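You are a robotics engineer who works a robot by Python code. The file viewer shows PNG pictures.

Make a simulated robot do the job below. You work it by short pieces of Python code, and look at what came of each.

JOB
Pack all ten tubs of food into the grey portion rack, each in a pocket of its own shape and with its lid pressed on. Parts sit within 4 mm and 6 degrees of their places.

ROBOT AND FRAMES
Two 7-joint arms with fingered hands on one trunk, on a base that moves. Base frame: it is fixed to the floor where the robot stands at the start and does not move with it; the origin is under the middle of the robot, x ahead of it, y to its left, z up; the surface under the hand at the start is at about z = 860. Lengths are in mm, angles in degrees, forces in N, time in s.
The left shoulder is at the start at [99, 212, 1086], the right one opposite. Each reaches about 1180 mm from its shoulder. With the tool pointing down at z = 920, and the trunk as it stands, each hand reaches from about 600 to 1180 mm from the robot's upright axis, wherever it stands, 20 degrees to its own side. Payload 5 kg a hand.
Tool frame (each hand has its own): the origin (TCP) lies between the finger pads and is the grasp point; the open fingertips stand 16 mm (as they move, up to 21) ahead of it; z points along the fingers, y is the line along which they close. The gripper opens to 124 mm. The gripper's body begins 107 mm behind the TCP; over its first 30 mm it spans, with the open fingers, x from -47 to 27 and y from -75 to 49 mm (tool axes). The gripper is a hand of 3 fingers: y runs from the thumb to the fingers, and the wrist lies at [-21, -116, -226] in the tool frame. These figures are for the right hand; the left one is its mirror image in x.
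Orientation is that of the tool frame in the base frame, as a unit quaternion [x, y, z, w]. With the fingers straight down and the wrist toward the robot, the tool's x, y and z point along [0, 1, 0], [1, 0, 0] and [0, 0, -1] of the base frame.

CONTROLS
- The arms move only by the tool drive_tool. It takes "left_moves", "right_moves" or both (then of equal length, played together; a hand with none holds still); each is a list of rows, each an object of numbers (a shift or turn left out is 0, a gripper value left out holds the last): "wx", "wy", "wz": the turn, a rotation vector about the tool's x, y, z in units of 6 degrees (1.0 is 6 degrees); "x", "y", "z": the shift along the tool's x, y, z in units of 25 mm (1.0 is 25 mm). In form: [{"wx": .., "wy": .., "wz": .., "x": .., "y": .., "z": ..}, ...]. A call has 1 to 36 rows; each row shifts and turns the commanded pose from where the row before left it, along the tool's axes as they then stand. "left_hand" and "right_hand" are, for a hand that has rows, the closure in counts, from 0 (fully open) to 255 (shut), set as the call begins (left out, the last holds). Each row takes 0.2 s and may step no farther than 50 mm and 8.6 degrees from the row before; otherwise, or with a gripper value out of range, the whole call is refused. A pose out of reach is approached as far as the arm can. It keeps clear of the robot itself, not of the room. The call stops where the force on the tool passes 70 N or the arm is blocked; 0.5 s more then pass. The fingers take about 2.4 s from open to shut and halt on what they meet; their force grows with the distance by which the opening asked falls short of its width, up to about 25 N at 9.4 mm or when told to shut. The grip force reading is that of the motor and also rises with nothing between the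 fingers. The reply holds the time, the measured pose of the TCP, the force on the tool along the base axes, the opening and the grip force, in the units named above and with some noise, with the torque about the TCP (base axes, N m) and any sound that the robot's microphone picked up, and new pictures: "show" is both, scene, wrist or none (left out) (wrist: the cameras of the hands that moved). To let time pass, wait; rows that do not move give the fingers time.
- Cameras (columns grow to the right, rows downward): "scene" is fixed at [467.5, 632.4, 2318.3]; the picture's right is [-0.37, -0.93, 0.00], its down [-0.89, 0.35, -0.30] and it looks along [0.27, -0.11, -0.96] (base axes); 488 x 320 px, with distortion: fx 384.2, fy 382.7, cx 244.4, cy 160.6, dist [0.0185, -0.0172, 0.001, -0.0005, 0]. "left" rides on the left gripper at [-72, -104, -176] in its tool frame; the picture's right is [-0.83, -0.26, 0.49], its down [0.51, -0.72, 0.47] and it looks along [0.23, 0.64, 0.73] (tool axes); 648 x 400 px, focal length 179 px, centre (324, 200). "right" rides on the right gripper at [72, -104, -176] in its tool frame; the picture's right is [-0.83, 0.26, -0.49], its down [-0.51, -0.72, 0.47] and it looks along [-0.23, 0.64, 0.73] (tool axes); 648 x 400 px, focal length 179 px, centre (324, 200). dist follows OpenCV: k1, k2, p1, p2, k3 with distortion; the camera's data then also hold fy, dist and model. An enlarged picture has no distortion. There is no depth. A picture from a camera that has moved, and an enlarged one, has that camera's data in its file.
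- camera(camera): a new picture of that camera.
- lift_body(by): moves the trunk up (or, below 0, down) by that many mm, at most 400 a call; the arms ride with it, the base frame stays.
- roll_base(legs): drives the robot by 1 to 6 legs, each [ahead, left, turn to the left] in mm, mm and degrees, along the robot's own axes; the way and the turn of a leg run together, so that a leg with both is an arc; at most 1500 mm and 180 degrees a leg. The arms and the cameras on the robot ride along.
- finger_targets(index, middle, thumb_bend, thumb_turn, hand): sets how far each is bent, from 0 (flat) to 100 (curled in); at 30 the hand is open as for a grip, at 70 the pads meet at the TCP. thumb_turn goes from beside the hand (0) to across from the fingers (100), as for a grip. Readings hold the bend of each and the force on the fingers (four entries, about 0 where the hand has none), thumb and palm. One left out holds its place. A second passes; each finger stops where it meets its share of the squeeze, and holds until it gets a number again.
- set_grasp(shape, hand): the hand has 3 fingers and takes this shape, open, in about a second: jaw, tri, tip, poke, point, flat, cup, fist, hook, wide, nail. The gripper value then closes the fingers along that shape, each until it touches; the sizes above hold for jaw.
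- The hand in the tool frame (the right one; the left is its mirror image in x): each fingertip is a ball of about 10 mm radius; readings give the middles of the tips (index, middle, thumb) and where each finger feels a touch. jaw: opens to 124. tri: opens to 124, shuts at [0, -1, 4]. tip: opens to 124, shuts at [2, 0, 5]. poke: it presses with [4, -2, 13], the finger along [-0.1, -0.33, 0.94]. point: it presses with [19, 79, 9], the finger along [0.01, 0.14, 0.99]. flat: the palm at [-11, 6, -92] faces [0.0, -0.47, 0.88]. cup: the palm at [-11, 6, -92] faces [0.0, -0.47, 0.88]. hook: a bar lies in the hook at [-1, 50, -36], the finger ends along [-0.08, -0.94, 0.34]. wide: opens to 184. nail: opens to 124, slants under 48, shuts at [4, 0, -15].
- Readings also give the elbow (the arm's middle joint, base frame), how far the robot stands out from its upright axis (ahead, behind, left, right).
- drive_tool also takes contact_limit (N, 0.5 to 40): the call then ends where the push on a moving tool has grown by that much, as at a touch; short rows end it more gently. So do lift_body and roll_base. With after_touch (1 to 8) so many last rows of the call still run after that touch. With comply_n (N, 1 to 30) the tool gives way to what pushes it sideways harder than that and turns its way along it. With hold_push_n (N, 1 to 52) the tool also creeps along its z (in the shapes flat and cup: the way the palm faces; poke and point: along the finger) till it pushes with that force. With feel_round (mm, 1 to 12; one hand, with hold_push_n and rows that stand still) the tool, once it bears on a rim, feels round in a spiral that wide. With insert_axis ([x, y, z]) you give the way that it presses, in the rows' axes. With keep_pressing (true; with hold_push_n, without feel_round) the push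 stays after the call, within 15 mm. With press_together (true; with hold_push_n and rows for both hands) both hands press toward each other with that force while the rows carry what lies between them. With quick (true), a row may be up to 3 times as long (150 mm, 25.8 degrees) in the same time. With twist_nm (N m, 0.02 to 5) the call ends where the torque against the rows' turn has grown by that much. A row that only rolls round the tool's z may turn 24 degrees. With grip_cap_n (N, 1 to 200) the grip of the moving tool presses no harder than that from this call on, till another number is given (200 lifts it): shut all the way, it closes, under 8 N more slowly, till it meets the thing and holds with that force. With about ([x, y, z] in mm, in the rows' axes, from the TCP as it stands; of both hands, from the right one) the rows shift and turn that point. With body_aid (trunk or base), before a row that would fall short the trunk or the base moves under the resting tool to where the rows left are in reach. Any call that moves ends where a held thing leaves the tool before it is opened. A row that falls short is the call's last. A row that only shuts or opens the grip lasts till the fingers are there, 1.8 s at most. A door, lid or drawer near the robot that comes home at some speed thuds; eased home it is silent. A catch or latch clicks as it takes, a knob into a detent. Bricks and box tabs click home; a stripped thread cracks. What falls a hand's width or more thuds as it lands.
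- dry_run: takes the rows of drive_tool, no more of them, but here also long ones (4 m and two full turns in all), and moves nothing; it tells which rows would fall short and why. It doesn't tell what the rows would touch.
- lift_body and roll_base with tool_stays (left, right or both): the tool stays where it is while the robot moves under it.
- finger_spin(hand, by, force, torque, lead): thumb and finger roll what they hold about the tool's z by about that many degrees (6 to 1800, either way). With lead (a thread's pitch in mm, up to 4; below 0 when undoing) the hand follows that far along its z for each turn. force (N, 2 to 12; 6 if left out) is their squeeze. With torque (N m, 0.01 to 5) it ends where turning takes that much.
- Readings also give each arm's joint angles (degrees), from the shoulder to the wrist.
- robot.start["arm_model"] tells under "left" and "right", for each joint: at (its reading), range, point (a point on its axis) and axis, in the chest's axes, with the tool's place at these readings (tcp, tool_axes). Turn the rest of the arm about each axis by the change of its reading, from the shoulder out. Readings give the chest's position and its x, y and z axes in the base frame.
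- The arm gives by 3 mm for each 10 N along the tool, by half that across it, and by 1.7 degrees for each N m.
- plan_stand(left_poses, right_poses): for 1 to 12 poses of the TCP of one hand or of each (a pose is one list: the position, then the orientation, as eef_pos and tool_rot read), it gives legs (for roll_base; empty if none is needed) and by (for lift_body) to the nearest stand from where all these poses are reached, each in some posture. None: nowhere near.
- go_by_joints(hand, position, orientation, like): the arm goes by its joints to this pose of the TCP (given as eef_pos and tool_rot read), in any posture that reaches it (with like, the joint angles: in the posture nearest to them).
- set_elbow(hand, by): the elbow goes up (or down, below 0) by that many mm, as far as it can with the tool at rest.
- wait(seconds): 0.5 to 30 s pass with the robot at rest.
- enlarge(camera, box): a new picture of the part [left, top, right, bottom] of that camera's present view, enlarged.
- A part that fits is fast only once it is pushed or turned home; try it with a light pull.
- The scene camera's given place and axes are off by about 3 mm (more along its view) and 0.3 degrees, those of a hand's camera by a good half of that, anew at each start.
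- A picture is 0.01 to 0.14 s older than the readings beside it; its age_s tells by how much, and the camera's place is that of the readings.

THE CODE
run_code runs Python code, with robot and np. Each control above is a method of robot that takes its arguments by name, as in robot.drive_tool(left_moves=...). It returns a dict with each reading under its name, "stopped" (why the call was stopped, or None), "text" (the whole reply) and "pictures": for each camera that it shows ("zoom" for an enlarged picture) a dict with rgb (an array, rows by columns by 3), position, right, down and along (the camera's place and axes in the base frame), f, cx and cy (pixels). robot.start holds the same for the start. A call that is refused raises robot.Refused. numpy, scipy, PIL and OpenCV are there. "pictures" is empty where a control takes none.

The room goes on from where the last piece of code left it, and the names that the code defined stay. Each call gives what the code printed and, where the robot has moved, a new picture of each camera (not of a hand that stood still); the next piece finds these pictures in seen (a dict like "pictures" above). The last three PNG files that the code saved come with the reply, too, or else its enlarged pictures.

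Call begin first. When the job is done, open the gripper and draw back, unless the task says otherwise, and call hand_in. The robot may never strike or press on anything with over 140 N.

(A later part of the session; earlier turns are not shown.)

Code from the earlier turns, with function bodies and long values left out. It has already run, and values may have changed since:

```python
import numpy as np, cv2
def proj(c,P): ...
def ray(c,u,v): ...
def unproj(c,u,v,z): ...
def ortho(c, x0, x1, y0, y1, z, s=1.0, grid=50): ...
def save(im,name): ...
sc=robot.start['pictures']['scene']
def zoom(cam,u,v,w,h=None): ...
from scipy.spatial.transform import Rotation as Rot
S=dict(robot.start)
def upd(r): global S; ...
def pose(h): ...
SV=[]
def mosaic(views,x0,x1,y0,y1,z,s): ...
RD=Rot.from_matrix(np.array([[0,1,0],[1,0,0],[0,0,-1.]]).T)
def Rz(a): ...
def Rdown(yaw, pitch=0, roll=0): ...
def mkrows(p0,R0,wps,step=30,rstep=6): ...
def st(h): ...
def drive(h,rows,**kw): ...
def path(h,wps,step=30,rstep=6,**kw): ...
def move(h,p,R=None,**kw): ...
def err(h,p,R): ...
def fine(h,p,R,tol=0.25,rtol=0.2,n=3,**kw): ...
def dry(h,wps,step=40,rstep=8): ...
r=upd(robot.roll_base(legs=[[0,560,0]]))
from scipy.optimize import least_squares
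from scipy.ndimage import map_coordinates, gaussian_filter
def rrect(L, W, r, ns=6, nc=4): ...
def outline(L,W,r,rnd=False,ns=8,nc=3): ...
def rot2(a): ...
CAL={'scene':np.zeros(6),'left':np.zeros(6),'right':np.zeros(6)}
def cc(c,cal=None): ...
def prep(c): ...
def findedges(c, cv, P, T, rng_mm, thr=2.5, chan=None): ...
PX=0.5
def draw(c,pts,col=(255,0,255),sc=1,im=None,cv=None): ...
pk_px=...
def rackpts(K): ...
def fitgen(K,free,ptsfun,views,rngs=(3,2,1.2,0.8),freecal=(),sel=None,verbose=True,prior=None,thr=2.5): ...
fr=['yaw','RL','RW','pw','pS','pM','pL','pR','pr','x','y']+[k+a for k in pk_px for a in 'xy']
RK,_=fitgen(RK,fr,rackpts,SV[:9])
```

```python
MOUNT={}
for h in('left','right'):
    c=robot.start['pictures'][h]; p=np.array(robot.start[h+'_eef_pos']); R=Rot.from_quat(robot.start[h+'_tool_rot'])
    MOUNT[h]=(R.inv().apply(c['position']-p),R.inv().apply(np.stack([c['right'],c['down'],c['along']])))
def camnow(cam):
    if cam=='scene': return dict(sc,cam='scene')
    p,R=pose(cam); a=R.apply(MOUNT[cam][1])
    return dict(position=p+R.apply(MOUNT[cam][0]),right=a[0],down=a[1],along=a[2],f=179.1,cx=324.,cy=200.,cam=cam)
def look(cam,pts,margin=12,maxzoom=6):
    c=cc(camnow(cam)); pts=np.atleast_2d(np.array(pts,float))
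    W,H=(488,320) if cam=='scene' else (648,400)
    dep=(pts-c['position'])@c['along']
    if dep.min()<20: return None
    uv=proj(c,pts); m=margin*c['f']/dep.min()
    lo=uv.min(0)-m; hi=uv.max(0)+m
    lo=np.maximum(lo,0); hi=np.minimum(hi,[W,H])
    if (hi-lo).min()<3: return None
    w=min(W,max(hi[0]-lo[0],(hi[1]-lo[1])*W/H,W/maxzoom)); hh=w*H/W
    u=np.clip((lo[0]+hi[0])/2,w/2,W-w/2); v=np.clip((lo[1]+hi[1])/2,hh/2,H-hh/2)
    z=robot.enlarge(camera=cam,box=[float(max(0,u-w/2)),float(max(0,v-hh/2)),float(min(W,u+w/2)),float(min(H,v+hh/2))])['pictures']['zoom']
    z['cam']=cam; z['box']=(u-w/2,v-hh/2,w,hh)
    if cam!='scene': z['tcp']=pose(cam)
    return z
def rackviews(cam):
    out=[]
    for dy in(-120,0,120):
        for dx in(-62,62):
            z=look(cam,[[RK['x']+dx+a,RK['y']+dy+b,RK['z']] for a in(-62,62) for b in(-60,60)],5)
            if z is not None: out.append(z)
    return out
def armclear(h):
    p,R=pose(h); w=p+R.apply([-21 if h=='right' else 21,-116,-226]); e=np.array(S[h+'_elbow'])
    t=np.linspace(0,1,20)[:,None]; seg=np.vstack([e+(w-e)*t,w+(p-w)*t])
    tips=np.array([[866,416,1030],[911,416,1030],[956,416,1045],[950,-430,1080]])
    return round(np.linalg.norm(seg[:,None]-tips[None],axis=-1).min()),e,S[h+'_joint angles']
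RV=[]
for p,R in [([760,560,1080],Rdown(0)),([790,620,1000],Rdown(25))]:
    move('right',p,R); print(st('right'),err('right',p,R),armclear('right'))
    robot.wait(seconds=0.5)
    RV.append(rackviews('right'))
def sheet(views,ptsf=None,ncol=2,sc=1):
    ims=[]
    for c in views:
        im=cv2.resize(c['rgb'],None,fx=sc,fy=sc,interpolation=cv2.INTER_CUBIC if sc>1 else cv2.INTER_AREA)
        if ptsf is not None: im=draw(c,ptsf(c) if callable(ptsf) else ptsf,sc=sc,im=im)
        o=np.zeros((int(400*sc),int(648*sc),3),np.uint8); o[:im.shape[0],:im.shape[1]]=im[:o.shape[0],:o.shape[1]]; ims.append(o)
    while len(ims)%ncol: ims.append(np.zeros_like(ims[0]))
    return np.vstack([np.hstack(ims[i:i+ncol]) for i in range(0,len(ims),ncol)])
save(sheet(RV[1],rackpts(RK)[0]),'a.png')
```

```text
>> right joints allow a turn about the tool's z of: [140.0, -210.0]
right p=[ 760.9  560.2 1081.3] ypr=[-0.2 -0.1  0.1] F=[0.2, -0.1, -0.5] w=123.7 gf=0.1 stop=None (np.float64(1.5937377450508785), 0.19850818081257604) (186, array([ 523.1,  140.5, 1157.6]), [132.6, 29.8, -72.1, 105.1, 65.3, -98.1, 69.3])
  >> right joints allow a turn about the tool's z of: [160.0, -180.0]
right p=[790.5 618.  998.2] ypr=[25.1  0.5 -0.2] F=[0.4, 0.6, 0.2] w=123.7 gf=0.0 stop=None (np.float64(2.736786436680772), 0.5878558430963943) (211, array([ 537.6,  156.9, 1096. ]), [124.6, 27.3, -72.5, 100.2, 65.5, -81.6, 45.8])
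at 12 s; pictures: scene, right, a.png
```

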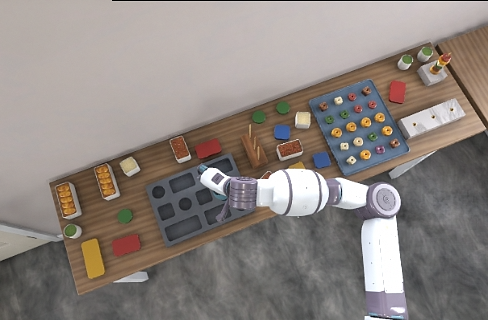

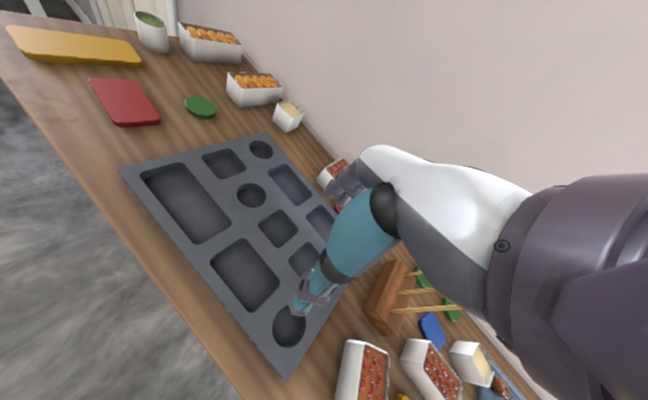

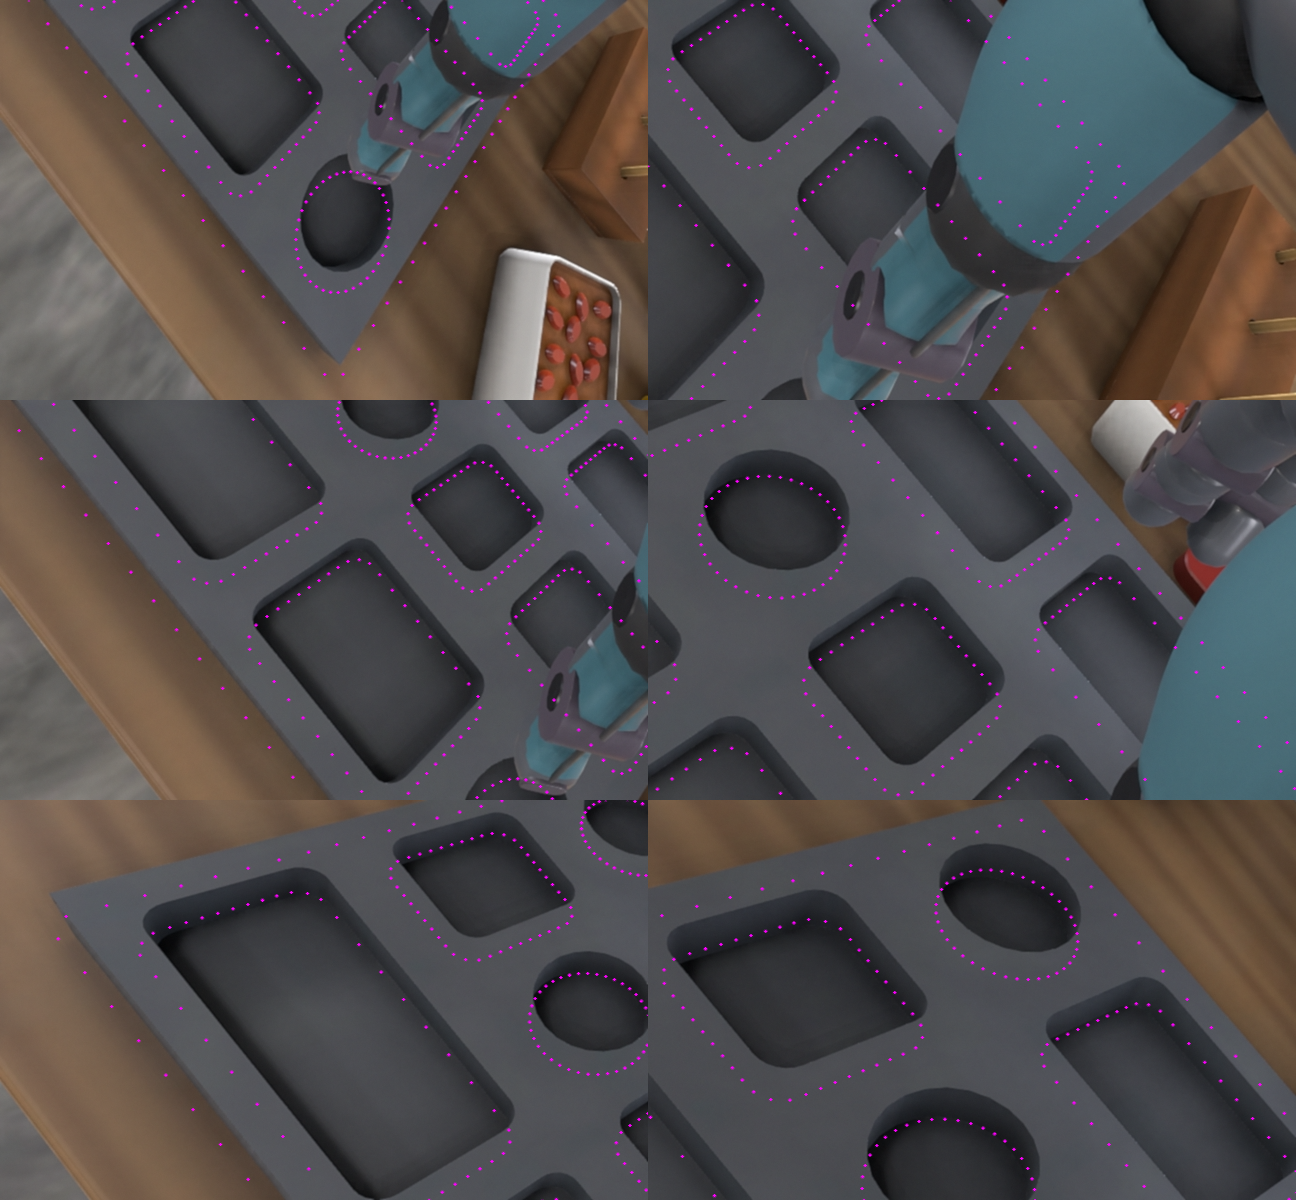

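```python
_d=drive
def drive(h,rows,**kw):
    if 'hand' in kw: kw[h+'_hand']=kw.pop('hand')
    r=upd(robot.drive_tool(**{h+'_moves':rows},**kw))
    extra=[l for l in r['text'].split('\n') if not any(l.startswith(k) for k in ('clock','left_','right_','trunk travel','robot x','stands out','chest ','right joints allow','left joints allow'))]
    if extra: print('  >>',' | '.join(extra))
    return r
def W(t=0.5): return upd(robot.wait(seconds=t))
k=(2318.3-888)/(2318.3-875); RK0=dict(RK)
for key in RK:
    if key not in('x','y','z','yaw'): RK[key]=RK0[key]*k
RK['z']=888.; RK['x']=467.5+(RK0['x']-467.5)*k; RK['y']=632.4+(RK0['y']-632.4)*k
for p,R in [([870,700,1010],Rdown(70)),([850,680,990],Rdown(-25)),([800,600,1020],Rdown(0,-20,0))]:
    print(dry('right',[(p,R)]).split('\n')[0])
    move('right',p,R); W(); print(st('right'),err('right',p,R),armclear('right'))
    RV.append(rackviews('right'))
save(sheet(RV[2],rackpts(RK)[0]),'a.png')
```

```text
every row is in reach
right p=[ 869.3  700.5 1011.1] ypr=[70.2 -0.1 -0.1] F=[-1.0, -0.8, 0.2] w=123.7 gf=0.1 stop=None (np.float64(1.3964240043769347), 0.2496141838164143) (198, array([ 571.5,  273.9, 1081.4]), [123.8, 12.7, -65.5, 68.7, 88.9, -75.6, -16.4])
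every row is in reach
right p=[848.9 682.5 989.7] ypr=[-25.2   0.2   0.4] F=[-0.2, 0.1, 0.4] w=123.7 gf=0.0 stop=None (np.float64(2.7477263328068213), 0.444262107455201) (269, array([ 575.2,  305.8, 1132.1]), [131.0, 9.2, -81.0, 81.7, 55.9, -102.9, 90.4])
every row is in reach
right p=[ 800.5  598.  1020.1] ypr=[  0.2 -20.1  -0.1] F=[-0.2, 0.3, -0.1] w=123.8 gf=0.1 stop=None (np.float64(2.0639767440550303), 0.21957778654300766) (194, array([ 531.2,  144.5, 1139.8]), [131.8, 29.1, -83.9, 112.2, 41.5, -88.1, 81.1])
at 21 s; pictures: scene, right, a.png
```

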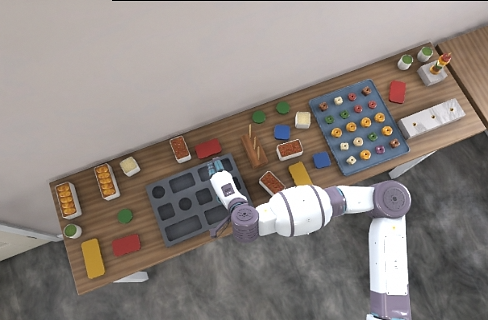

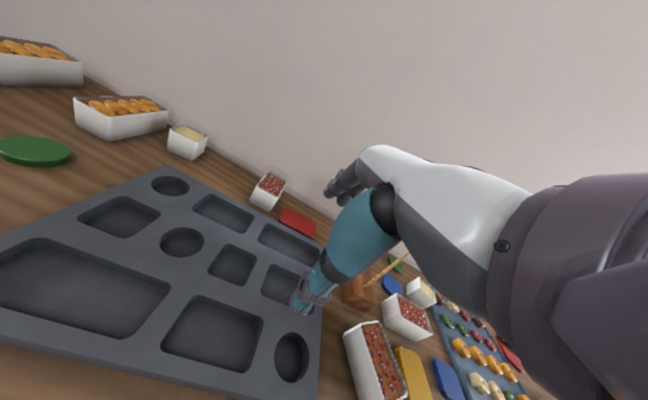

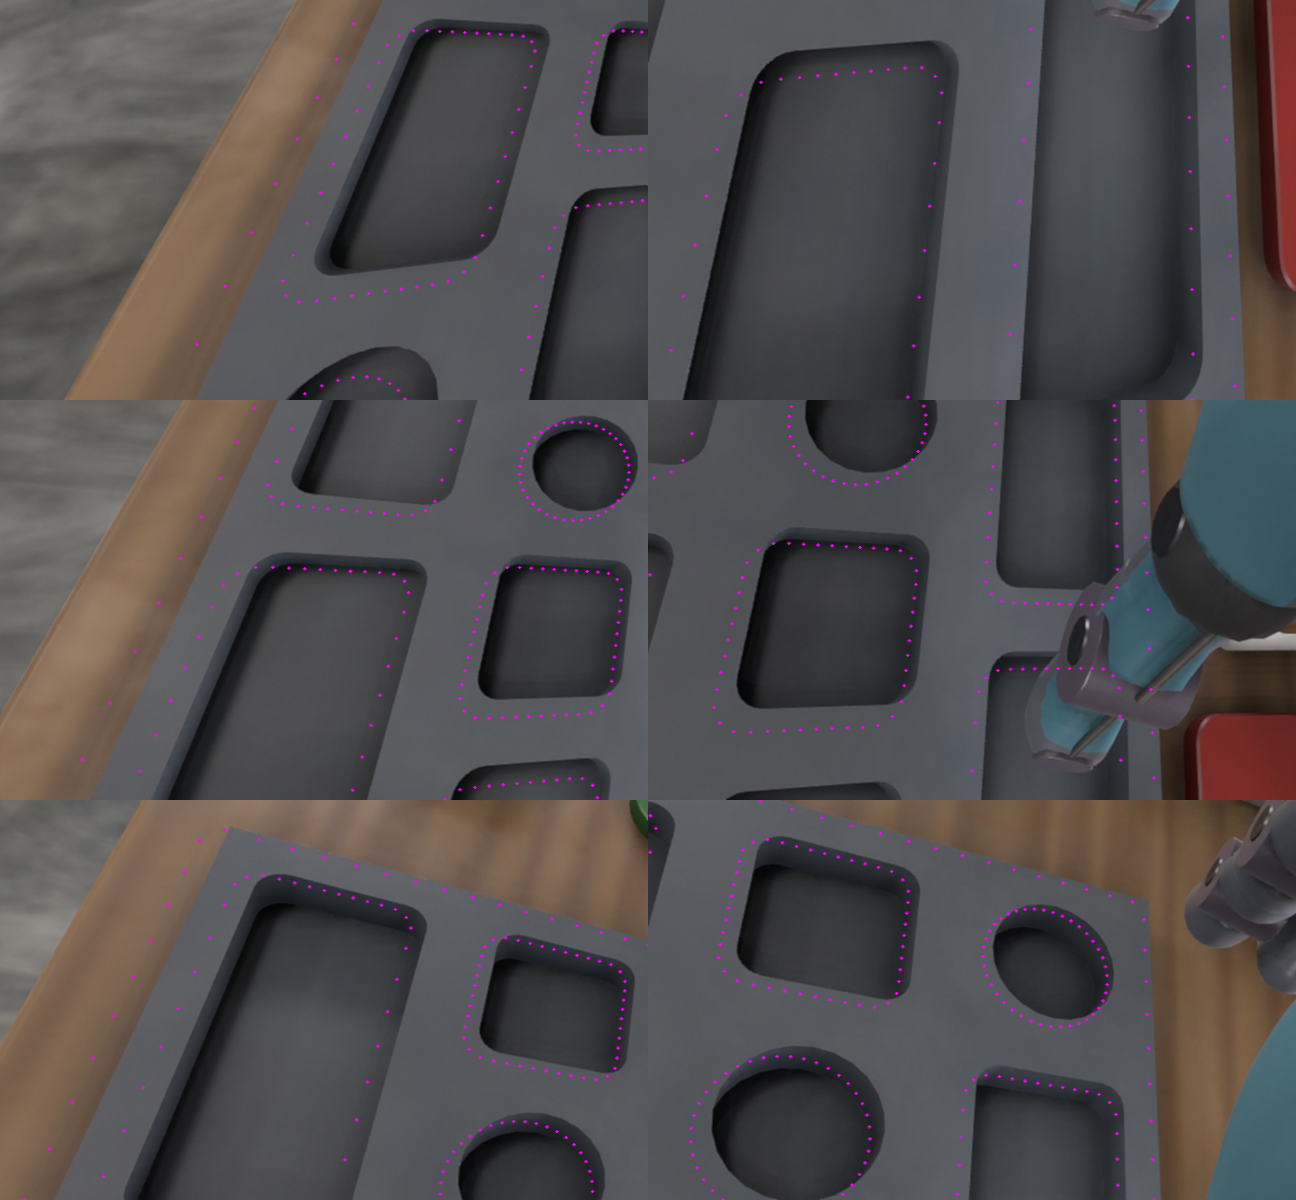

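```python
HP=np.array([(286,322),(290,295),(305,268),(322,240),(332,212),(316,198),(328,172),(360,150),(378,140),(410,150),(470,163),(530,186),(570,172),(648,168),(648,400),(565,400),(488,325),(480,308),(400,246),(380,264),(338,290),(328,310),(305,324)],np.int32)
HM=np.zeros((400,648),np.uint8); cv2.fillPoly(HM,[HP],1); HM=cv2.dilate(HM,np.ones((7,7),np.uint8))
def nothand(c,P):
    if c['cam']=='scene': return np.ones(len(P),bool)
    c0={k:c[k] for k in('position','right','down','along')}; c0.update(f=179.1,cx=324,cy=200)
    uv=proj(c0,P); u=np.clip(uv[:,0],0,647).astype(int); v=np.clip(uv[:,1],0,399).astype(int)
    if c['cam']=='left': u=647-u
    return HM[v,u]==0
selh=lambda K,c,cv,P,T: nothand(c,P)
RKs=dict(RK0,x=0,y=0,yaw=0,z=0); RP0,RT0=rackpts(RKs)
def rack2(K):
    R=Rot.from_euler('ZYX',[K['yaw'],K.get('ry',0),K.get('rx',0)],degrees=True)
    return R.apply(RP0*K['s'])+[K['x'],K['y'],K['z']],R.apply(RT0)
K0=dict(x=RK['x']+8,y=RK['y']+6,z=884,yaw=1.0,s=0.993,rx=0,ry=0)
for vs in RV:
    K,_=fitgen(K0,['x','y','z','yaw','rx','ry'],rack2,vs,rngs=(6,4,3,2,1.2,0.8),sel=selh)
    print({k:round(float(v),2) for k,v in K.items()})
```

```text
n 944 med|r| 0.07 per view [(141, 0.08), (136, 0.06), (188, 0.09), (173, 0.07), (138, 0.07), (168, 0.06)]
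{'x': 810.01, 'y': 688.4, 'z': 882.63, 'yaw': 1.14, 's': 0.99, 'rx': -0.1, 'ry': 0.21}
n 845 med|r| 0.06 per view [(92, 0.08), (77, 0.05), (190, 0.07), (159, 0.06), (158, 0.06), (169, 0.04)]
{'x': 809.9, 'y': 688.7, 'z': 882.75, 'yaw': 1.15, 's': 0.99, 'rx': -0.21, 'ry': 0.07}
n 692 med|r| 0.07 per view [(97, 0.08), (47, 0.04), (154, 0.09), (110, 0.08), (122, 0.07), (162, 0.06)]
{'x': 807.34, 'y': 688.43, 'z': 883.68, 'yaw': 1.03, 's': 0.99, 'rx': -0.33, 'ry': 0.01}
n 690 med|r| 0.08 per view [(121, 0.08), (31, 0.04), (162, 0.09), (112, 0.06), (94, 0.11), (170, 0.08)]
{'x': 811.81, 'y': 686.45, 'z': 884.27, 'yaw': 1.02, 's': 0.99, 'rx': 0.06, 'ry': 0.15}
n 1050 med|r| 0.065 per view [(114, 0.05), (89, 0.05), (191, 0.08), (164, 0.04), (329, 0.09), (163, 0.05)]
{'x': 811.61, 'y': 687.93, 'z': 885.21, 'yaw': 1.06, 's': 0.99, 'rx': -0.12, 'ry': 0.16}
at 21 s; pictures: none, as the robot has not moved
```

```python
K0=dict(x=810,y=688,z=883.5,yaw=1.08,s=0.993,rx=0,ry=0)
allv=[c for vs in RV for c in vs]
K1,cal=fitgen(K0,['x','y','z','yaw','s','rx','ry'],rack2,allv,rngs=(4,3,2,1.6,1.2,1.0),sel=selh,freecal=['right'])
print({k:round(float(v),4) for k,v in K1.items()},cal['right'].round(3))
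CAL['right']=cal['right']
for vs in RV:
    K,_=fitgen(K1,['x','y','z','yaw','rx','ry'],rack2,vs,rngs=(2,1.2,0.8),sel=selh,verbose=False)
    print({k:round(float(v),2) for k,v in K.items()})
```

```text
n 4200 med|r| 0.108 per view [(140, 0.16), (135, 0.14), (188, 0.12), (173, 0.09), (138, 0.09), (168, 0.09), (95, 0.18), (77, 0.11), (185, 0.16), (154, 0.15), (158, 0.16), (166, 0.07), (97, 0.13), (40, 0.25), (154, 0.06), (106, 0.09), (122, 0.26), (160, 0.19), (126, 0.17), (32, 0.07), (167, 0.14), (110, 0.07), (93, 0.1), (170, 0.11), (114, 0.07), (87, 0.05), (190, 0.09), (164, 0.06), (328, 0.1), (163, 0.09)]
{'x': 808.5998, 'y': 685.6856, 'z': 887.8497, 'yaw': 0.9352, 's': 0.9902, 'rx': -0.1283, 'ry': -0.5562} [ 1.088  4.259 -4.578  0.538  0.443  0.267]
{'x': 808.75, 'y': 685.82, 'z': 887.52, 'yaw': 1.0, 's': 0.99, 'rx': -0.12, 'ry': -0.53}
{'x': 808.68, 'y': 685.52, 'z': 887.41, 'yaw': 1.02, 's': 0.99, 'rx': 0.09, 'ry': -0.61}
{'x': 808.65, 'y': 685.7, 'z': 887.32, 'yaw': 0.89, 's': 0.99, 'rx': 0.35, 'ry': -0.25}
{'x': 808.68, 'y': 685.72, 'z': 887.81, 'yaw': 0.88, 's': 0.99, 'rx': -0.27, 'ry': -0.5}
{'x': 808.54, 'y': 685.67, 'z': 887.95, 'yaw': 0.93, 's': 0.99, 'rx': -0.09, 'ry': -0.58}
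at 21 s; pictures: none, as the robot has not moved
```

```python
CAL['right']=np.zeros(6)
for s in (None,):
    K1,cal=fitgen(K0,['x','y','z','yaw','s'],rack2,allv,rngs=(4,3,2,1.6,1.2,1.0),sel=selh,freecal=['right'])
    print({k:round(float(v),4) for k,v in K1.items()},cal['right'].round(3))
# per-pose 6dof offsets with nominal mount
for s in (0.990,0.993,0.996):
  print('s',s)
  for vs in RV:
    CAL['right']=np.zeros(6)
    K,_=fitgen(dict(K0,s=s),['x','y','z','yaw','rx','ry'],rack2,vs,rngs=(4,3,2,1.2,0.8),sel=selh,verbose=False)
    print({k:round(float(v),2) for k,v in K.items()}, vs[0]['position'])
```

```text
n 4211 med|r| 0.145 per view [(140, 0.1), (135, 0.13), (188, 0.13), (173, 0.11), (138, 0.28), (168, 0.15), (96, 0.21), (77, 0.13), (184, 0.19), (154, 0.18), (159, 0.31), (165, 0.19), (97, 0.13), (47, 0.19), (154, 0.09), (106, 0.1), (122, 0.06), (160, 0.09), (126, 0.12), (30, 0.26), (167, 0.09), (111, 0.24), (93, 0.1), (170, 0.15), (114, 0.12), (87, 0.11), (190, 0.11), (166, 0.17), (330, 0.19), (164, 0.35)]
{'x': 808.6527, 'y': 685.7119, 'z': 888.1593, 'yaw': 0.8016, 's': 0.9911, 'rx': 0.0, 'ry': 0.0} [ 2.154  2.624 -4.454  0.251  0.317  0.336]
s 0.99
{'x': 809.55, 'y': 688.23, 'z': 883.75, 'yaw': 1.14, 's': 0.99, 'rx': -0.1, 'ry': 0.21} [ 657.5  632.  1255.7]
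{'x': 809.47, 'y': 688.55, 'z': 883.63, 'yaw': 1.15, 's': 0.99, 'rx': -0.21, 'ry': 0.07} [ 666.9  640.6 1173.6]
{'x': 807.21, 'y': 688.24, 'z': 884.59, 'yaw': 1.03, 's': 0.99, 'rx': -0.33, 'ry': 0.01} [ 765.1  627.1 1185.7]
{'x': 811.73, 'y': 686.77, 'z': 885.12, 'yaw': 1.02, 's': 0.99, 'rx': 0.06, 'ry': 0.15} [ 786.7  789.6 1166.7]
{'x': 811.1, 'y': 687.87, 'z': 886.01, 'yaw': 1.06, 's': 0.99, 'rx': -0.12, 'ry': 0.16} [ 641.9  670.8 1150.7]
s 0.993
{'x': 810.01, 'y': 688.4, 'z': 882.63, 'yaw': 1.14, 's': 0.99, 'rx': -0.1, 'ry': 0.21} [ 657.5  632.  1255.7]
{'x': 809.9, 'y': 688.7, 'z': 882.75, 'yaw': 1.15, 's': 0.99, 'rx': -0.21, 'ry': 0.07} [ 666.9  640.6 1173.6]
{'x': 807.34, 'y': 688.43, 'z': 883.68, 'yaw': 1.03, 's': 0.99, 'rx': -0.33, 'ry': 0.01} [ 765.1  627.1 1185.7]
{'x': 811.81, 'y': 686.45, 'z': 884.27, 'yaw': 1.02, 's': 0.99, 'rx': 0.06, 'ry': 0.15} [ 786.7  789.6 1166.7]
{'x': 811.61, 'y': 687.93, 'z': 885.21, 'yaw': 1.06, 's': 0.99, 'rx': -0.12, 'ry': 0.16} [ 641.9  670.8 1150.7]
s 0.996
{'x': 810.47, 'y': 688.57, 'z': 881.5, 'yaw': 1.14, 's': 1.0, 'rx': -0.1, 'ry': 0.21} [ 657.5  632.  1255.7]
{'x': 810.33, 'y': 688.84, 'z': 881.87, 'yaw': 1.15, 's': 1.0, 'rx': -0.21, 'ry': 0.07} [ 666.9  640.6 1173.6]
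{'x': 807.47, 'y': 688.61, 'z': 882.77, 'yaw': 1.03, 's': 1.0, 'rx': -0.33, 'ry': 0.01} [ 765.1  627.1 1185.7]
{'x': 811.88, 'y': 686.14, 'z': 883.41, 'yaw': 1.02, 's': 1.0, 'rx': 0.06, 'ry': 0.15} [ 786.7  789.6 1166.7]
{'x': 812.12, 'y': 687.98, 'z': 884.41, 'yaw': 1.06, 's': 1.0, 'rx': -0.12, 'ry': 0.16} [ 641.9  670.8 1150.7]
at 21 s; pictures: none, as the robot has not moved
```

```python
for p,R in [([800,600,1150],Rdown(0)),([800,600,960],Rdown(0)),([900,600,960],Rdown(0)),([760,760,960],Rdown(0)),([900,760,1000],Rdown(0,15,0)),([850,700,1000],Rdown(30,0,-20))]:
    t=dry('right',[(p,R)]).split('\n')[0]
    if 'every row' not in t: print('skip',p,t); continue
    move('right',p,R); W(); print(st('right'),err('right',p,R),armclear('right'))
    RV.append(rackviews('right'))
for vs in RV[5:]:
    K,_=fitgen(dict(K0,s=.991),['x','y','z','yaw','rx','ry'],rack2,vs,rngs=(4,3,2,1.2,0.8),sel=selh,verbose=False)
    print({k:round(float(v),2) for k,v in K.items()}, vs[0]['position'])
```

```text
right p=[ 799.5  602.3 1150.2] ypr=[-0.2  0.2 -0.1] F=[0.0, -0.1, 0.1] w=123.8 gf=0.0 stop=None (np.float64(2.3622023622035027), 0.30322585045875294) (231, array([ 536.9,  193.4, 1214.5]), [141.0, 22.5, -74.6, 91.5, 69.9, -96.9, 65.2])
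right p=[801.9 599.  961. ] ypr=[-0.2 -0.2  0. ] F=[0.0, -1.2, 0.5] w=123.8 gf=0.0 stop=None (np.float64(2.3685438564653842), 0.22921742682829666) (201, array([ 539.7,  164.2, 1114.8]), [129.1, 26.6, -82.0, 101.6, 58.8, -88.4, 73.3])
right p=[900.  599.9 958.5] ypr=[ 0.3 -0.1 -0.1] F=[-0.3, -0.2, 0.1] w=123.8 gf=0.1 stop=None (np.float64(1.5033296378372925), 0.3438255670294772) (177, array([ 554.5,  204.5, 1115.8]), [128.0, 21.4, -82.1, 84.5, 58.3, -81.5, 62.9])
right p=[758.8 760.5 960.5] ypr=[-0.2  0.   0.2] F=[-1.2, -0.4, 0.2] w=123.8 gf=0.0 stop=None (np.float64(1.3928388277184511), 0.22921742682829666) (293, array([ 573.8,  307.3, 1118.8]), [129.0, 9.1, -82.0, 94.5, 56.7, -93.9, 81.9])
right p=[900.4 760.4 999.7] ypr=[ 0.1 15.3 -0.1] F=[-0.3, -0.1, 0.6] w=123.8 gf=0.0 stop=None (np.float64(0.6403124237432352), 0.35789807340318613) (275, array([ 569.5,  407.7, 1152.4]), [134.0, -2.9, -79.9, 51.6, 72.3, -89.5, 53.0])
right p=[849.6 699.9 999.8] ypr=[ 30.   -0.1 -20.2] F=[0.8, 0.2, -0.4] w=123.8 gf=0.1 stop=None (np.float64(0.458257569495589), 0.18376156956484518) (283, array([ 569.5,  279.1, 1163.8]), [134.9, 12.3, -85.9, 86.0, 59.6, -81.2, 38.3])
{'x': 810.21, 'y': 687.91, 'z': 883.31, 'yaw': 1.07, 's': 0.99, 'rx': 0.03, 'ry': 0.12} [ 698.1  674.1 1325.5]
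{'x': 811.73, 'y': 687.57, 'z': 883.93, 'yaw': 1.07, 's': 0.99, 'rx': -0.09, 'ry': 0.1} [ 698.9  670.9 1135.2]
{'x': 811.77, 'y': 689.68, 'z': 883.12, 'yaw': 1.01, 's': 0.99, 'rx': 0.05, 'ry': 0.11} [ 796.5  673.5 1132.6]
{'x': 811.19, 'y': 688.16, 'z': 884.48, 'yaw': 1.11, 's': 0.99, 'rx': -0.02, 'ry': 0.11} [ 655.6  833.1 1136.4]
{'x': 810.01, 'y': 689.05, 'z': 882.75, 'yaw': 1.17, 's': 0.99, 'rx': 0.05, 'ry': 0.33} [ 845.7  833.9 1195.9]
{'x': 810.12, 'y': 688.93, 'z': 883.47, 'yaw': 1.08, 's': 0.99, 'rx': -0.0, 'ry': 0.1} [ 695.9  759.1 1139.6]
at 34 s; pictures: scene, right, 135_zoom.png, 136_zoom.png, 137_zoom.png
```

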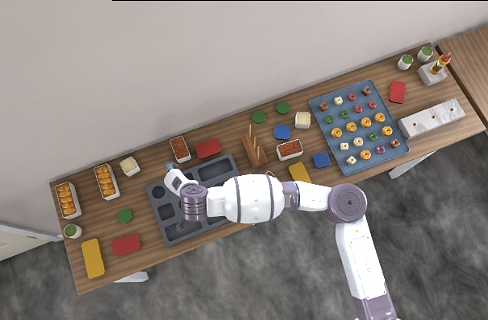

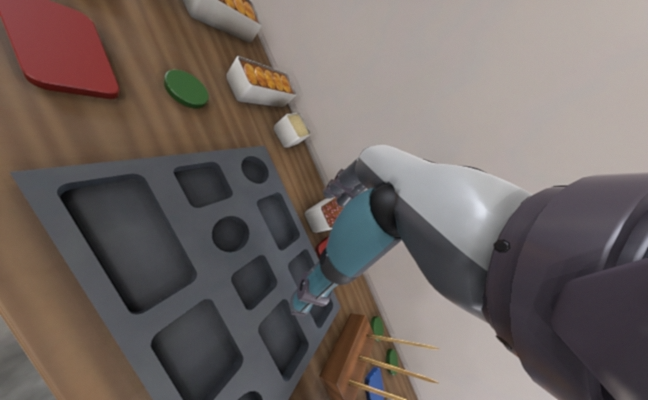

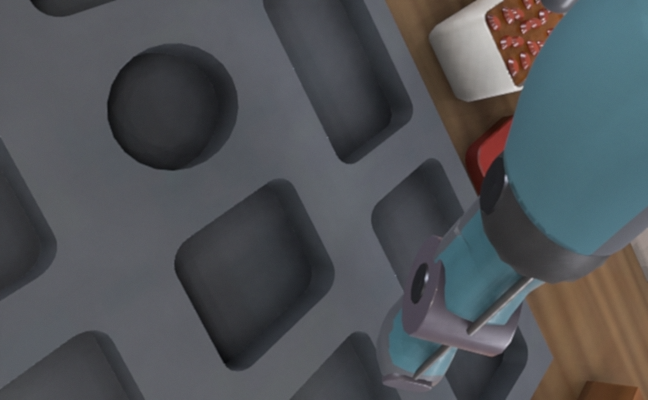

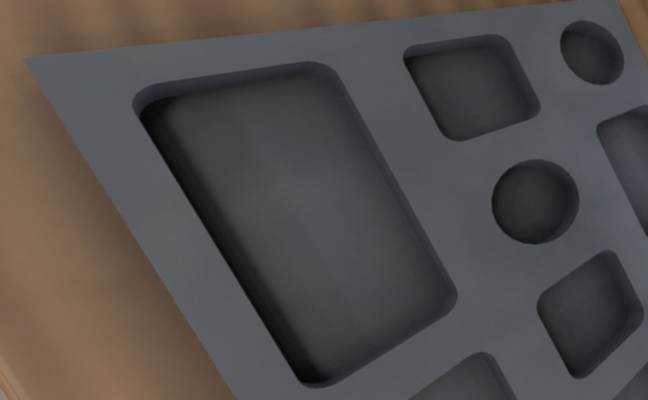

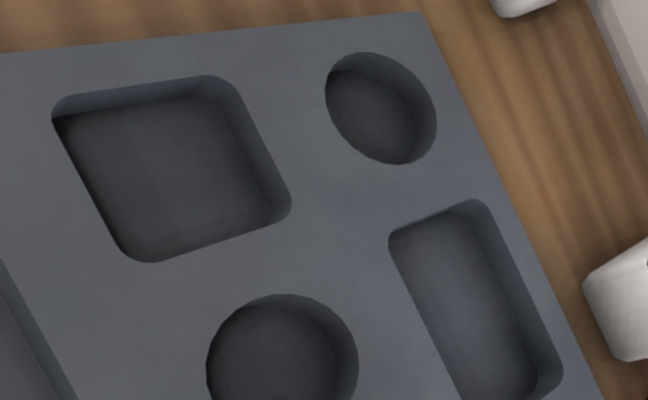

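```python
def handeye(RVs,cam,s0=0.991,fix=None):
    CAL[cam]=np.zeros(6); D=[]
    for vs in RVs:
        K,_=fitgen(dict(K0,s=s0),['x','y','z','yaw','rx','ry'],rack2,vs,rngs=(5,3,2,1.2,0.8),sel=selh,verbose=False)
        c=cc(vs[0]); M=np.stack([c['right'],c['down'],c['along']],1)
        D.append((c['position'],M,M.T@(np.array([K['x'],K['y'],K['z']])-c['position']),M.T@Rot.from_euler('ZYX',[K['yaw'],K['ry'],K['rx']],degrees=True).as_matrix()))
    def res(x,show=False):
        out=[]
        for p,M,t,Rr in D:
            M2=M@Rot.from_rotvec(x[3:6],degrees=True).as_matrix()
            e=p+M@x[:3]+M2@t*x[10]/s0-x[6:9]; a=Rot.from_matrix(M2@Rr@Rz(-x[9]).as_matrix()).as_rotvec(degrees=True)
            if show: print(e.round(2),a.round(2))
            out+= [e/0.7,a/0.08]
        out+=[x[:3]/2,x[3:6]/0.2]
        if fix is not None: out+=[(x[6:11]-fix)/np.array([1,1,1,.1,.0005])]
        return np.concatenate(out)
    x=least_squares(res,np.r_[np.zeros(6),810,688,884,1,s0]).x; res(x,True); print(x.round(4)); CAL[cam]=x[:6]
    return x
xr=handeye(RV,'right')
path('right',[([780,600,1050],Rdown(0))])
for p,R in [([720,1100,1100],Rdown(-10)),([800,980,1000],Rdown(-30))]:
    move('left',p,R); W(); print(st('left'),err('left',p,R),armclear('left'))
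LV=[rackviews('left')]
```

```text
[-0.99  0.11 -0.3 ] [-0.06  0.04  0.05]
[-0.14 -0.36 -0.38] [-0.1  -0.07  0.07]
[-0.1  -0.49  0.32] [-0.16 -0.01 -0.06]
[ 0.04 -0.44  0.8 ] [ 0.02 -0.02 -0.07]
[ 0.07 -0.34  0.98] [-0.08 -0.01 -0.01]
[-0.28 -0.22 -0.52] [ 0.07 -0.05 -0.02]
[ 0.69 -0.69  0.11] [-0.05 -0.07 -0.02]
[ 0.73  1.4  -0.99] [ 0.09 -0.05 -0.08]
[ 0.14 -0.13  0.66] [ 0.02 -0.06  0.02]
[-0.48  0.8  -0.85] [0.09 0.16 0.07]
[0.31 0.36 0.17] [ 0.11 -0.01  0.05]
[ 1.814700e+00  2.908200e+00 -2.217200e+00  1.467000e-01  5.360000e-02
  6.590000e-02  8.087259e+02  6.859875e+02  8.852748e+02  1.087600e+00
  9.911000e-01]
left p=[ 720.3 1100.9 1100. ] ypr=[-10.   -0.   -0.3] F=[0.5, 0.1, 0.8] w=124.0 gf=0.0 stop=None (np.float64(0.9486832980505857), 0.32481994653003143) (704, array([ 196.6, 1228.1, 1201. ]), [5.4, 104.3, 47.9, 95.1, 100.4, -68.2, 6.6])
left p=[800.6 978.8 999.3] ypr=[-30.3   0.1   0.3] F=[0.1, 0.0, 0.6] w=124.0 gf=0.0 stop=None (np.float64(1.5132745950422217), 0.41204280793844544) (567, array([ 288.3, 1187.2, 1230.6]), [-11.4, 116.1, 48.8, 92.7, 113.3, -51.3, -10.6])
at 41 s; pictures: scene, right, left, 147_zoom.png, 148_zoom.png, 149_zoom.png
```

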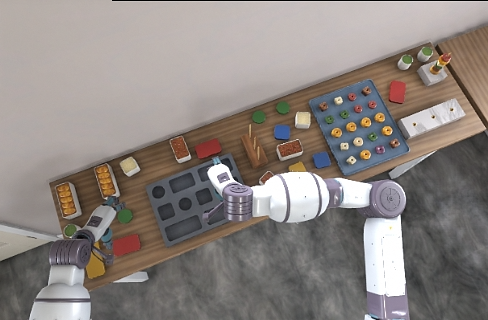

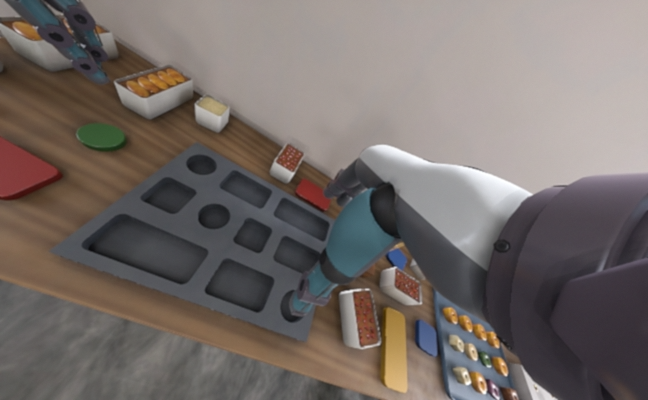

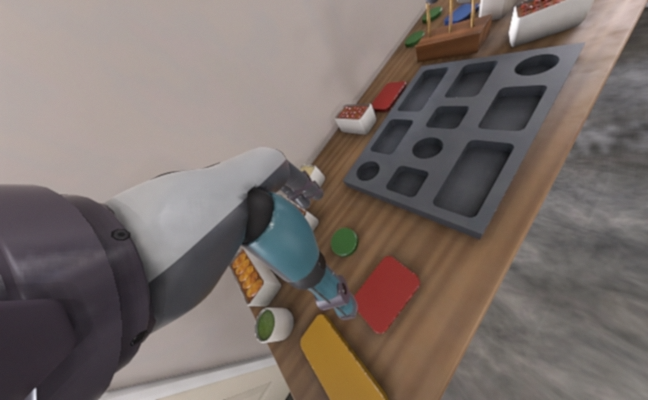

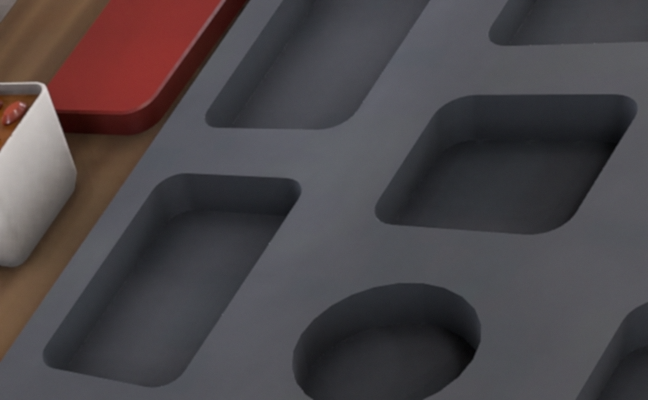

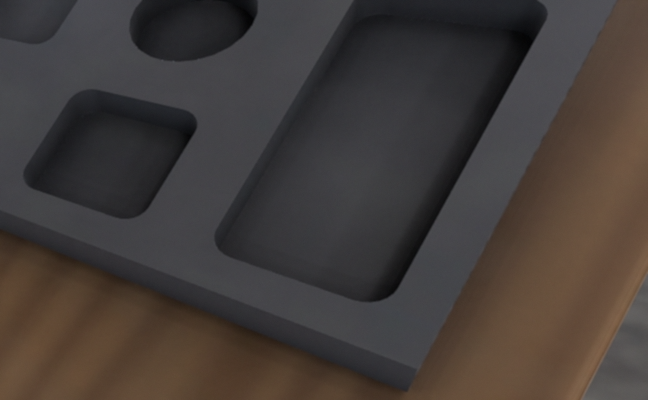

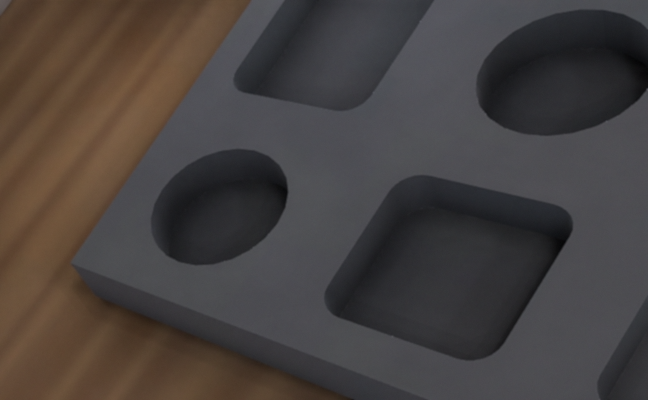

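```python
KR=dict(x=xr[6],y=xr[7],z=xr[8],yaw=xr[9],s=xr[10],rx=0,ry=0)
RK.update(x=KR['x'],y=KR['y'],z=KR['z'])
print(dry('right',[([680,250,1120],Rdown(20))]))
move('right',[680,250,1120],Rdown(20))
upd(robot.roll_base(legs=[[0,130,0]])); print(S['robot x, y, heading'])
for p,R in [([820,780,1000],Rdown(0)),([850,700,1000],Rdown(-70)),([850,680,990],Rdown(25)),([800,760,1020],Rdown(0,-20,0)),([800,760,1130],Rdown(-20)),([880,660,980],Rdown(-20,15,0)),([850,720,1000],Rdown(-30,0,20)),([780,740,960],Rdown(0))]:
    t=dry('left',[(p,R)]).split('\n')[0]
    if 'every row' not in t: print('skip',p,t); continue
    move('left',p,R); W(); print(st('left'),err('left',p,R),armclear('left'))
    LV.append(rackviews('left'))
K0=dict(KR)
xl=handeye(LV,'left')
```

```text
every row is in reach
right fingertips at the last pose, as now bent (base frame): [[744.0, 281.0, 1119.0], [753.0, 258.0, 1118.0], [613.0, 224.0, 1122.0]]
[0.4, 690.8, 0.0]
left p=[ 817.9  777.1 1000. ] ypr=[ 0.  -0.1 -0.1] F=[-0.2, -0.3, 0.1] w=124.0 gf=0.2 stop=None (np.float64(3.580502757993626), 0.11460882805729418) (366, array([ 449.1, 1156.7, 1292.5]), [-21.3, 143.8, 63.7, 103.4, 78.8, -62.8, 70.9])
skip [850, 700, 1000] left hand would fall short: row 9 (row 9: joint 2 at its end (1 is at the shoulder); short by 6.0 mm and 5.0 degrees; another posture of the arm reaches the last pose; with body_aid the robot looks for a place from which the rows are in reach)
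skip [850, 680, 990] left hand would fall short: row 2, 3, 4 (row 2: joint 2 at its end (1 is at the shoulder); short by 12.0 mm and 3.0 degrees; another posture of the arm reaches the last pose; with body_aid the robot looks for a place from which the rows are in reach)
left p=[ 801.9  760.6 1021. ] ypr=[ -0.1 -19.9  -0.2] F=[0.4, 0.9, 0.9] w=124.0 gf=0.0 stop=None (np.float64(2.229349680960782), 0.22273651428371385) (351, array([ 433.4, 1172.3, 1299.4]), [-18.9, 141.7, 62.0, 117.3, 52.2, -64.2, 92.5])
left p=[ 800.4  759.2 1129.8] ypr=[-19.8  -0.1   0.3] F=[-0.2, -0.6, 0.0] w=124.1 gf=0.0 stop=None (np.float64(0.9165151389911284), 0.4185469831714757) (363, array([ 419.4, 1161.9, 1330.1]), [-14.6, 142.9, 69.0, 97.6, 97.2, -61.4, 41.0])
skip [880, 660, 980] left hand would fall short: row 2, 3, 4, 5 (row 2: joint 2 at its end (1 is at the shoulder); short by 10.0 mm and 1.0 degrees; another posture of the arm reaches the last pose; with body_aid the robot looks for a place from which the rows are in reach)
skip [850, 720, 1000] left hand would fall short: row 4 (row 4: joint 2 at its end (1 is at the shoulder); short by 28.0 mm and 4.0 degrees; another posture of the arm reaches the last pose; with body_aid the robot looks for a place from which the rows are in reach)
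left p=[779.3 740.9 959.4] ypr=[-0.3  0.2 -0.2] F=[0.4, -0.6, 0.8] w=124.1 gf=0.0 stop=None (np.float64(1.288409872672532), 0.3970151702258038) (344, array([ 464.2, 1149.2, 1272.3]), [-24.6, 144.7, 66.2, 109.7, 73.5, -65.8, 79.2])
[-0.07 -0.61 -0.07] [ 0.09  0.02 -0.08]
[ 0.8   0.02 -0.05] [-0.06  0.03  0.06]
[-0.51 -0.38 -0.51] [-0.02 -0.04  0.02]
[-0.42  0.54  0.74] [ 0.02 -0.02  0.03]
[ 0.2   0.44 -0.11] [-0.07 -0.03 -0.04]
[ 5.970000e-02  1.374800e+00  1.367600e+00 -1.840000e-02 -2.457000e-01
  1.957000e-01  8.074053e+02  6.875655e+02  8.861173e+02  1.194000e+00
  9.861000e-01]
at 56 s; pictures: scene, right, left, 191_zoom.png, 192_zoom.png, 193_zoom.png
```

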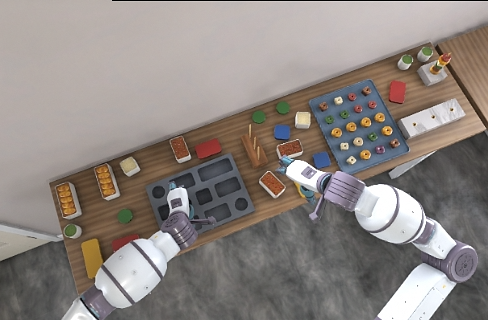

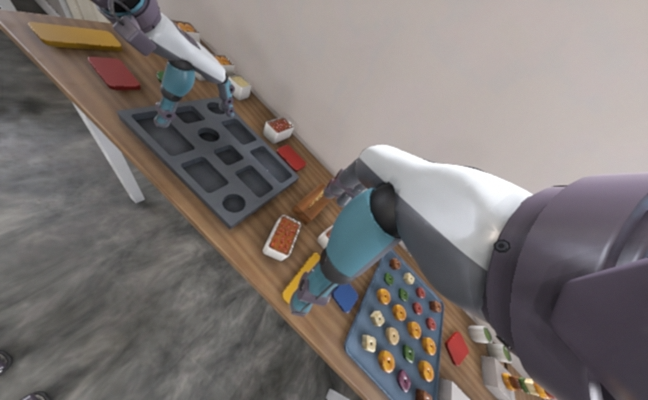

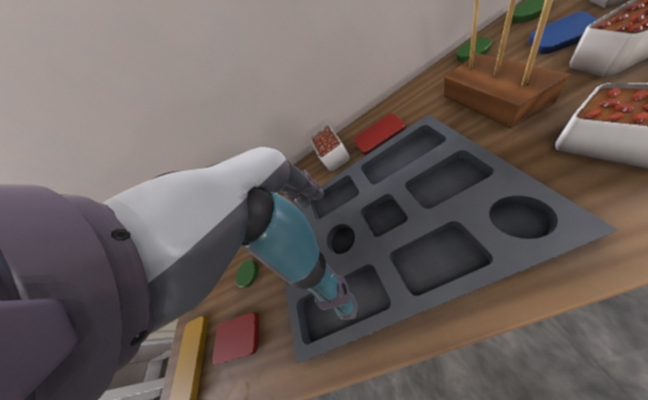

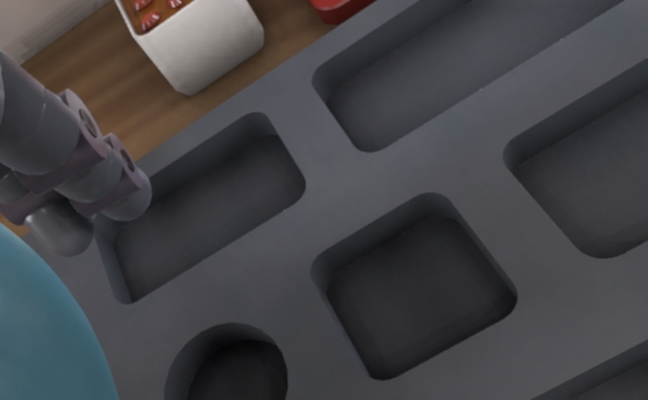

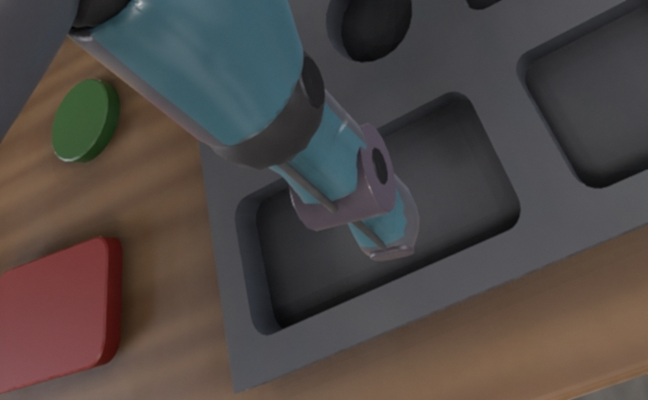

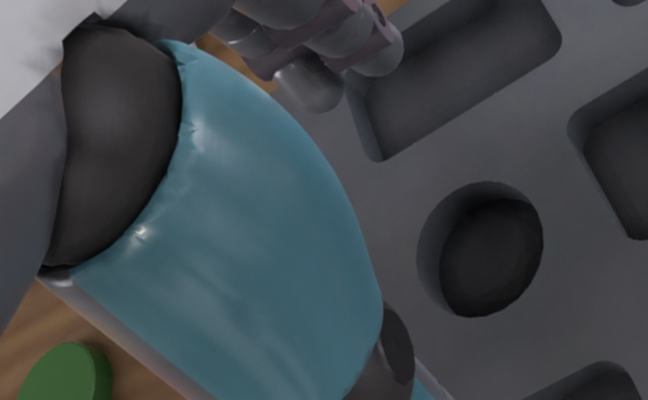

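```python
AM=robot.start['arm_model']
def fk(h,q,allp=False):
    m=AM[h]; R=np.eye(3); t=np.zeros(3); pts=[]
    for a0,a,p,ax in zip(m['at'],q,m['point'],m['axis']):
        p=np.array(p); pts.append(R@p+t)
        Ri=Rot.from_rotvec(np.array(ax)/np.linalg.norm(ax)*(a-a0),degrees=True).as_matrix()
        t=R@(p-Ri@p)+t; R=R@Ri
    C=np.array(S['chest axes']).T; c=np.array(S['chest position'])
    P=C@(R@np.array(m['tcp'])+t)+c; Rm=C@R@np.array(m['tool_axes']).T
    if allp: return P,Rm,np.array(pts)@C.T+c
    return P,Rm
def ik(h,p,R,q0,w=0.02):
    rg=np.array(AM[h]['range'])
    def f(q):
        P,Rm=fk(h,q); return np.r_[P-p,3*(Rot.from_matrix(Rm)*R.inv()).as_rotvec(degrees=True),w*(q-q0)]
    s=least_squares(f,np.clip(q0,rg[:,0]+3,rg[:,1]-3),bounds=(rg[:,0]+2,rg[:,1]-2)); return s.x,np.linalg.norm(s.fun[:6])
for h in('left','right'):
    P,Rm,pts=fk(h,S[h+'_joint angles'],True); print(P.round(1),S[h+'_eef_pos'],pts.round(0).tolist(),S[h+'_elbow'])
print(S['right_joint angles'])
for sg in ([1,1,1,1,1,1,1],[1,1,-1,1,-1,1,-1]):
    q,e=ik('left',np.array([700,900,1120.]),Rdown(-20),np.array([125,35,-75,105,65,-88,55.])*sg); print(q.round(0),e,fk('left',q,True)[2][3])
```

```text
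[780.1 740.5 959.4] [779.3, 740.9, 959.4] [[101.0, 816.0, 1085.0], [101.0, 900.0, 1085.0], [204.0, 983.0, 1142.0], [466.0, 1149.0, 1271.0], [552.0, 1033.0, 1252.0], [665.0, 763.0, 1185.0], [698.0, 763.0, 1141.0]] [464.2, 1149.2, 1272.3]
[ 681.   377.4 1123.2] [681.8, 377.4, 1124.9] [[101.0, 561.0, 1085.0], [101.0, 477.0, 1085.0], [155.0, 344.0, 1092.0], [308.0, 47.0, 1128.0], [411.0, 116.0, 1205.0], [580.0, 318.0, 1349.0], [611.0, 329.0, 1305.0]] [308.0, 48.4, 1129.6]
[133.8, 67.6, -64.2, 112.8, 89.3, -85.9, 26.2]
[131.  57. -61. 114.  83. -89.  36.] 0.004893722304567634 [ 388.21623008 1282.44369937 1126.53248784]
[ 168.  -21.  120.   93.  -93. -102.  -82.] 109.0583233512476 [ 454.48739845  757.18174679 1375.94409929]
at 56 s; pictures: none, as the robot has not moved
```

```python
tp=np.array([560,1150,1200.]); tR=Rdown(-20)
print(dry('left',[([780,800,1080],Rdown(0)),(tp,tR)]))
path('left',[([780,800,1080],Rdown(0)),(tp,tR)]); print(st('left'),S['left_joint angles'],S['left_elbow'])
q0=np.array(S['left_joint angles']); q1,e=ik('left',tp,tR,np.array([131,70,-61,114,83,-89,36.])); print(q1.round(0),e)
for t in np.linspace(0,1,7):
    P,_,pts=fk('left',q0+(q1-q0)*t,True); print(P.round(0),pts[3].round(0))
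```

```text
every row is in reach
left fingertips at the last pose, as now bent (base frame): [[622.0, 1116.0, 1197.0], [632.0, 1139.0, 1196.0], [491.0, 1173.0, 1199.0]]
left p=[ 558.5 1147.5 1201.5] ypr=[-19.8   0.2  -0. ] F=[1.4, 0.0, -0.1] w=124.1 gf=0.0 stop=None [3.8, 95.7, 75.1, 111.1, 105.1, -90.8, 11.4] [150.9, 1374.5, 1149.9]
[136.  84. -54. 111. 102. -96.  12.] 0.005057934583172287
[ 559. 1149. 1202.] [ 153. 1374. 1152.]
[ 545. 1173. 1200.] [ 133. 1377. 1142.]
[ 538. 1188. 1193.] [ 125. 1379. 1125.]
[ 538. 1190. 1185.] [ 129. 1380. 1110.]
[ 545. 1182. 1183.] [ 144. 1379. 1101.]
[ 553. 1166. 1187.] [ 163. 1377. 1105.]
[ 560. 1150. 1200.] [ 180. 1373. 1122.]
at 60 s; pictures: scene, left
```

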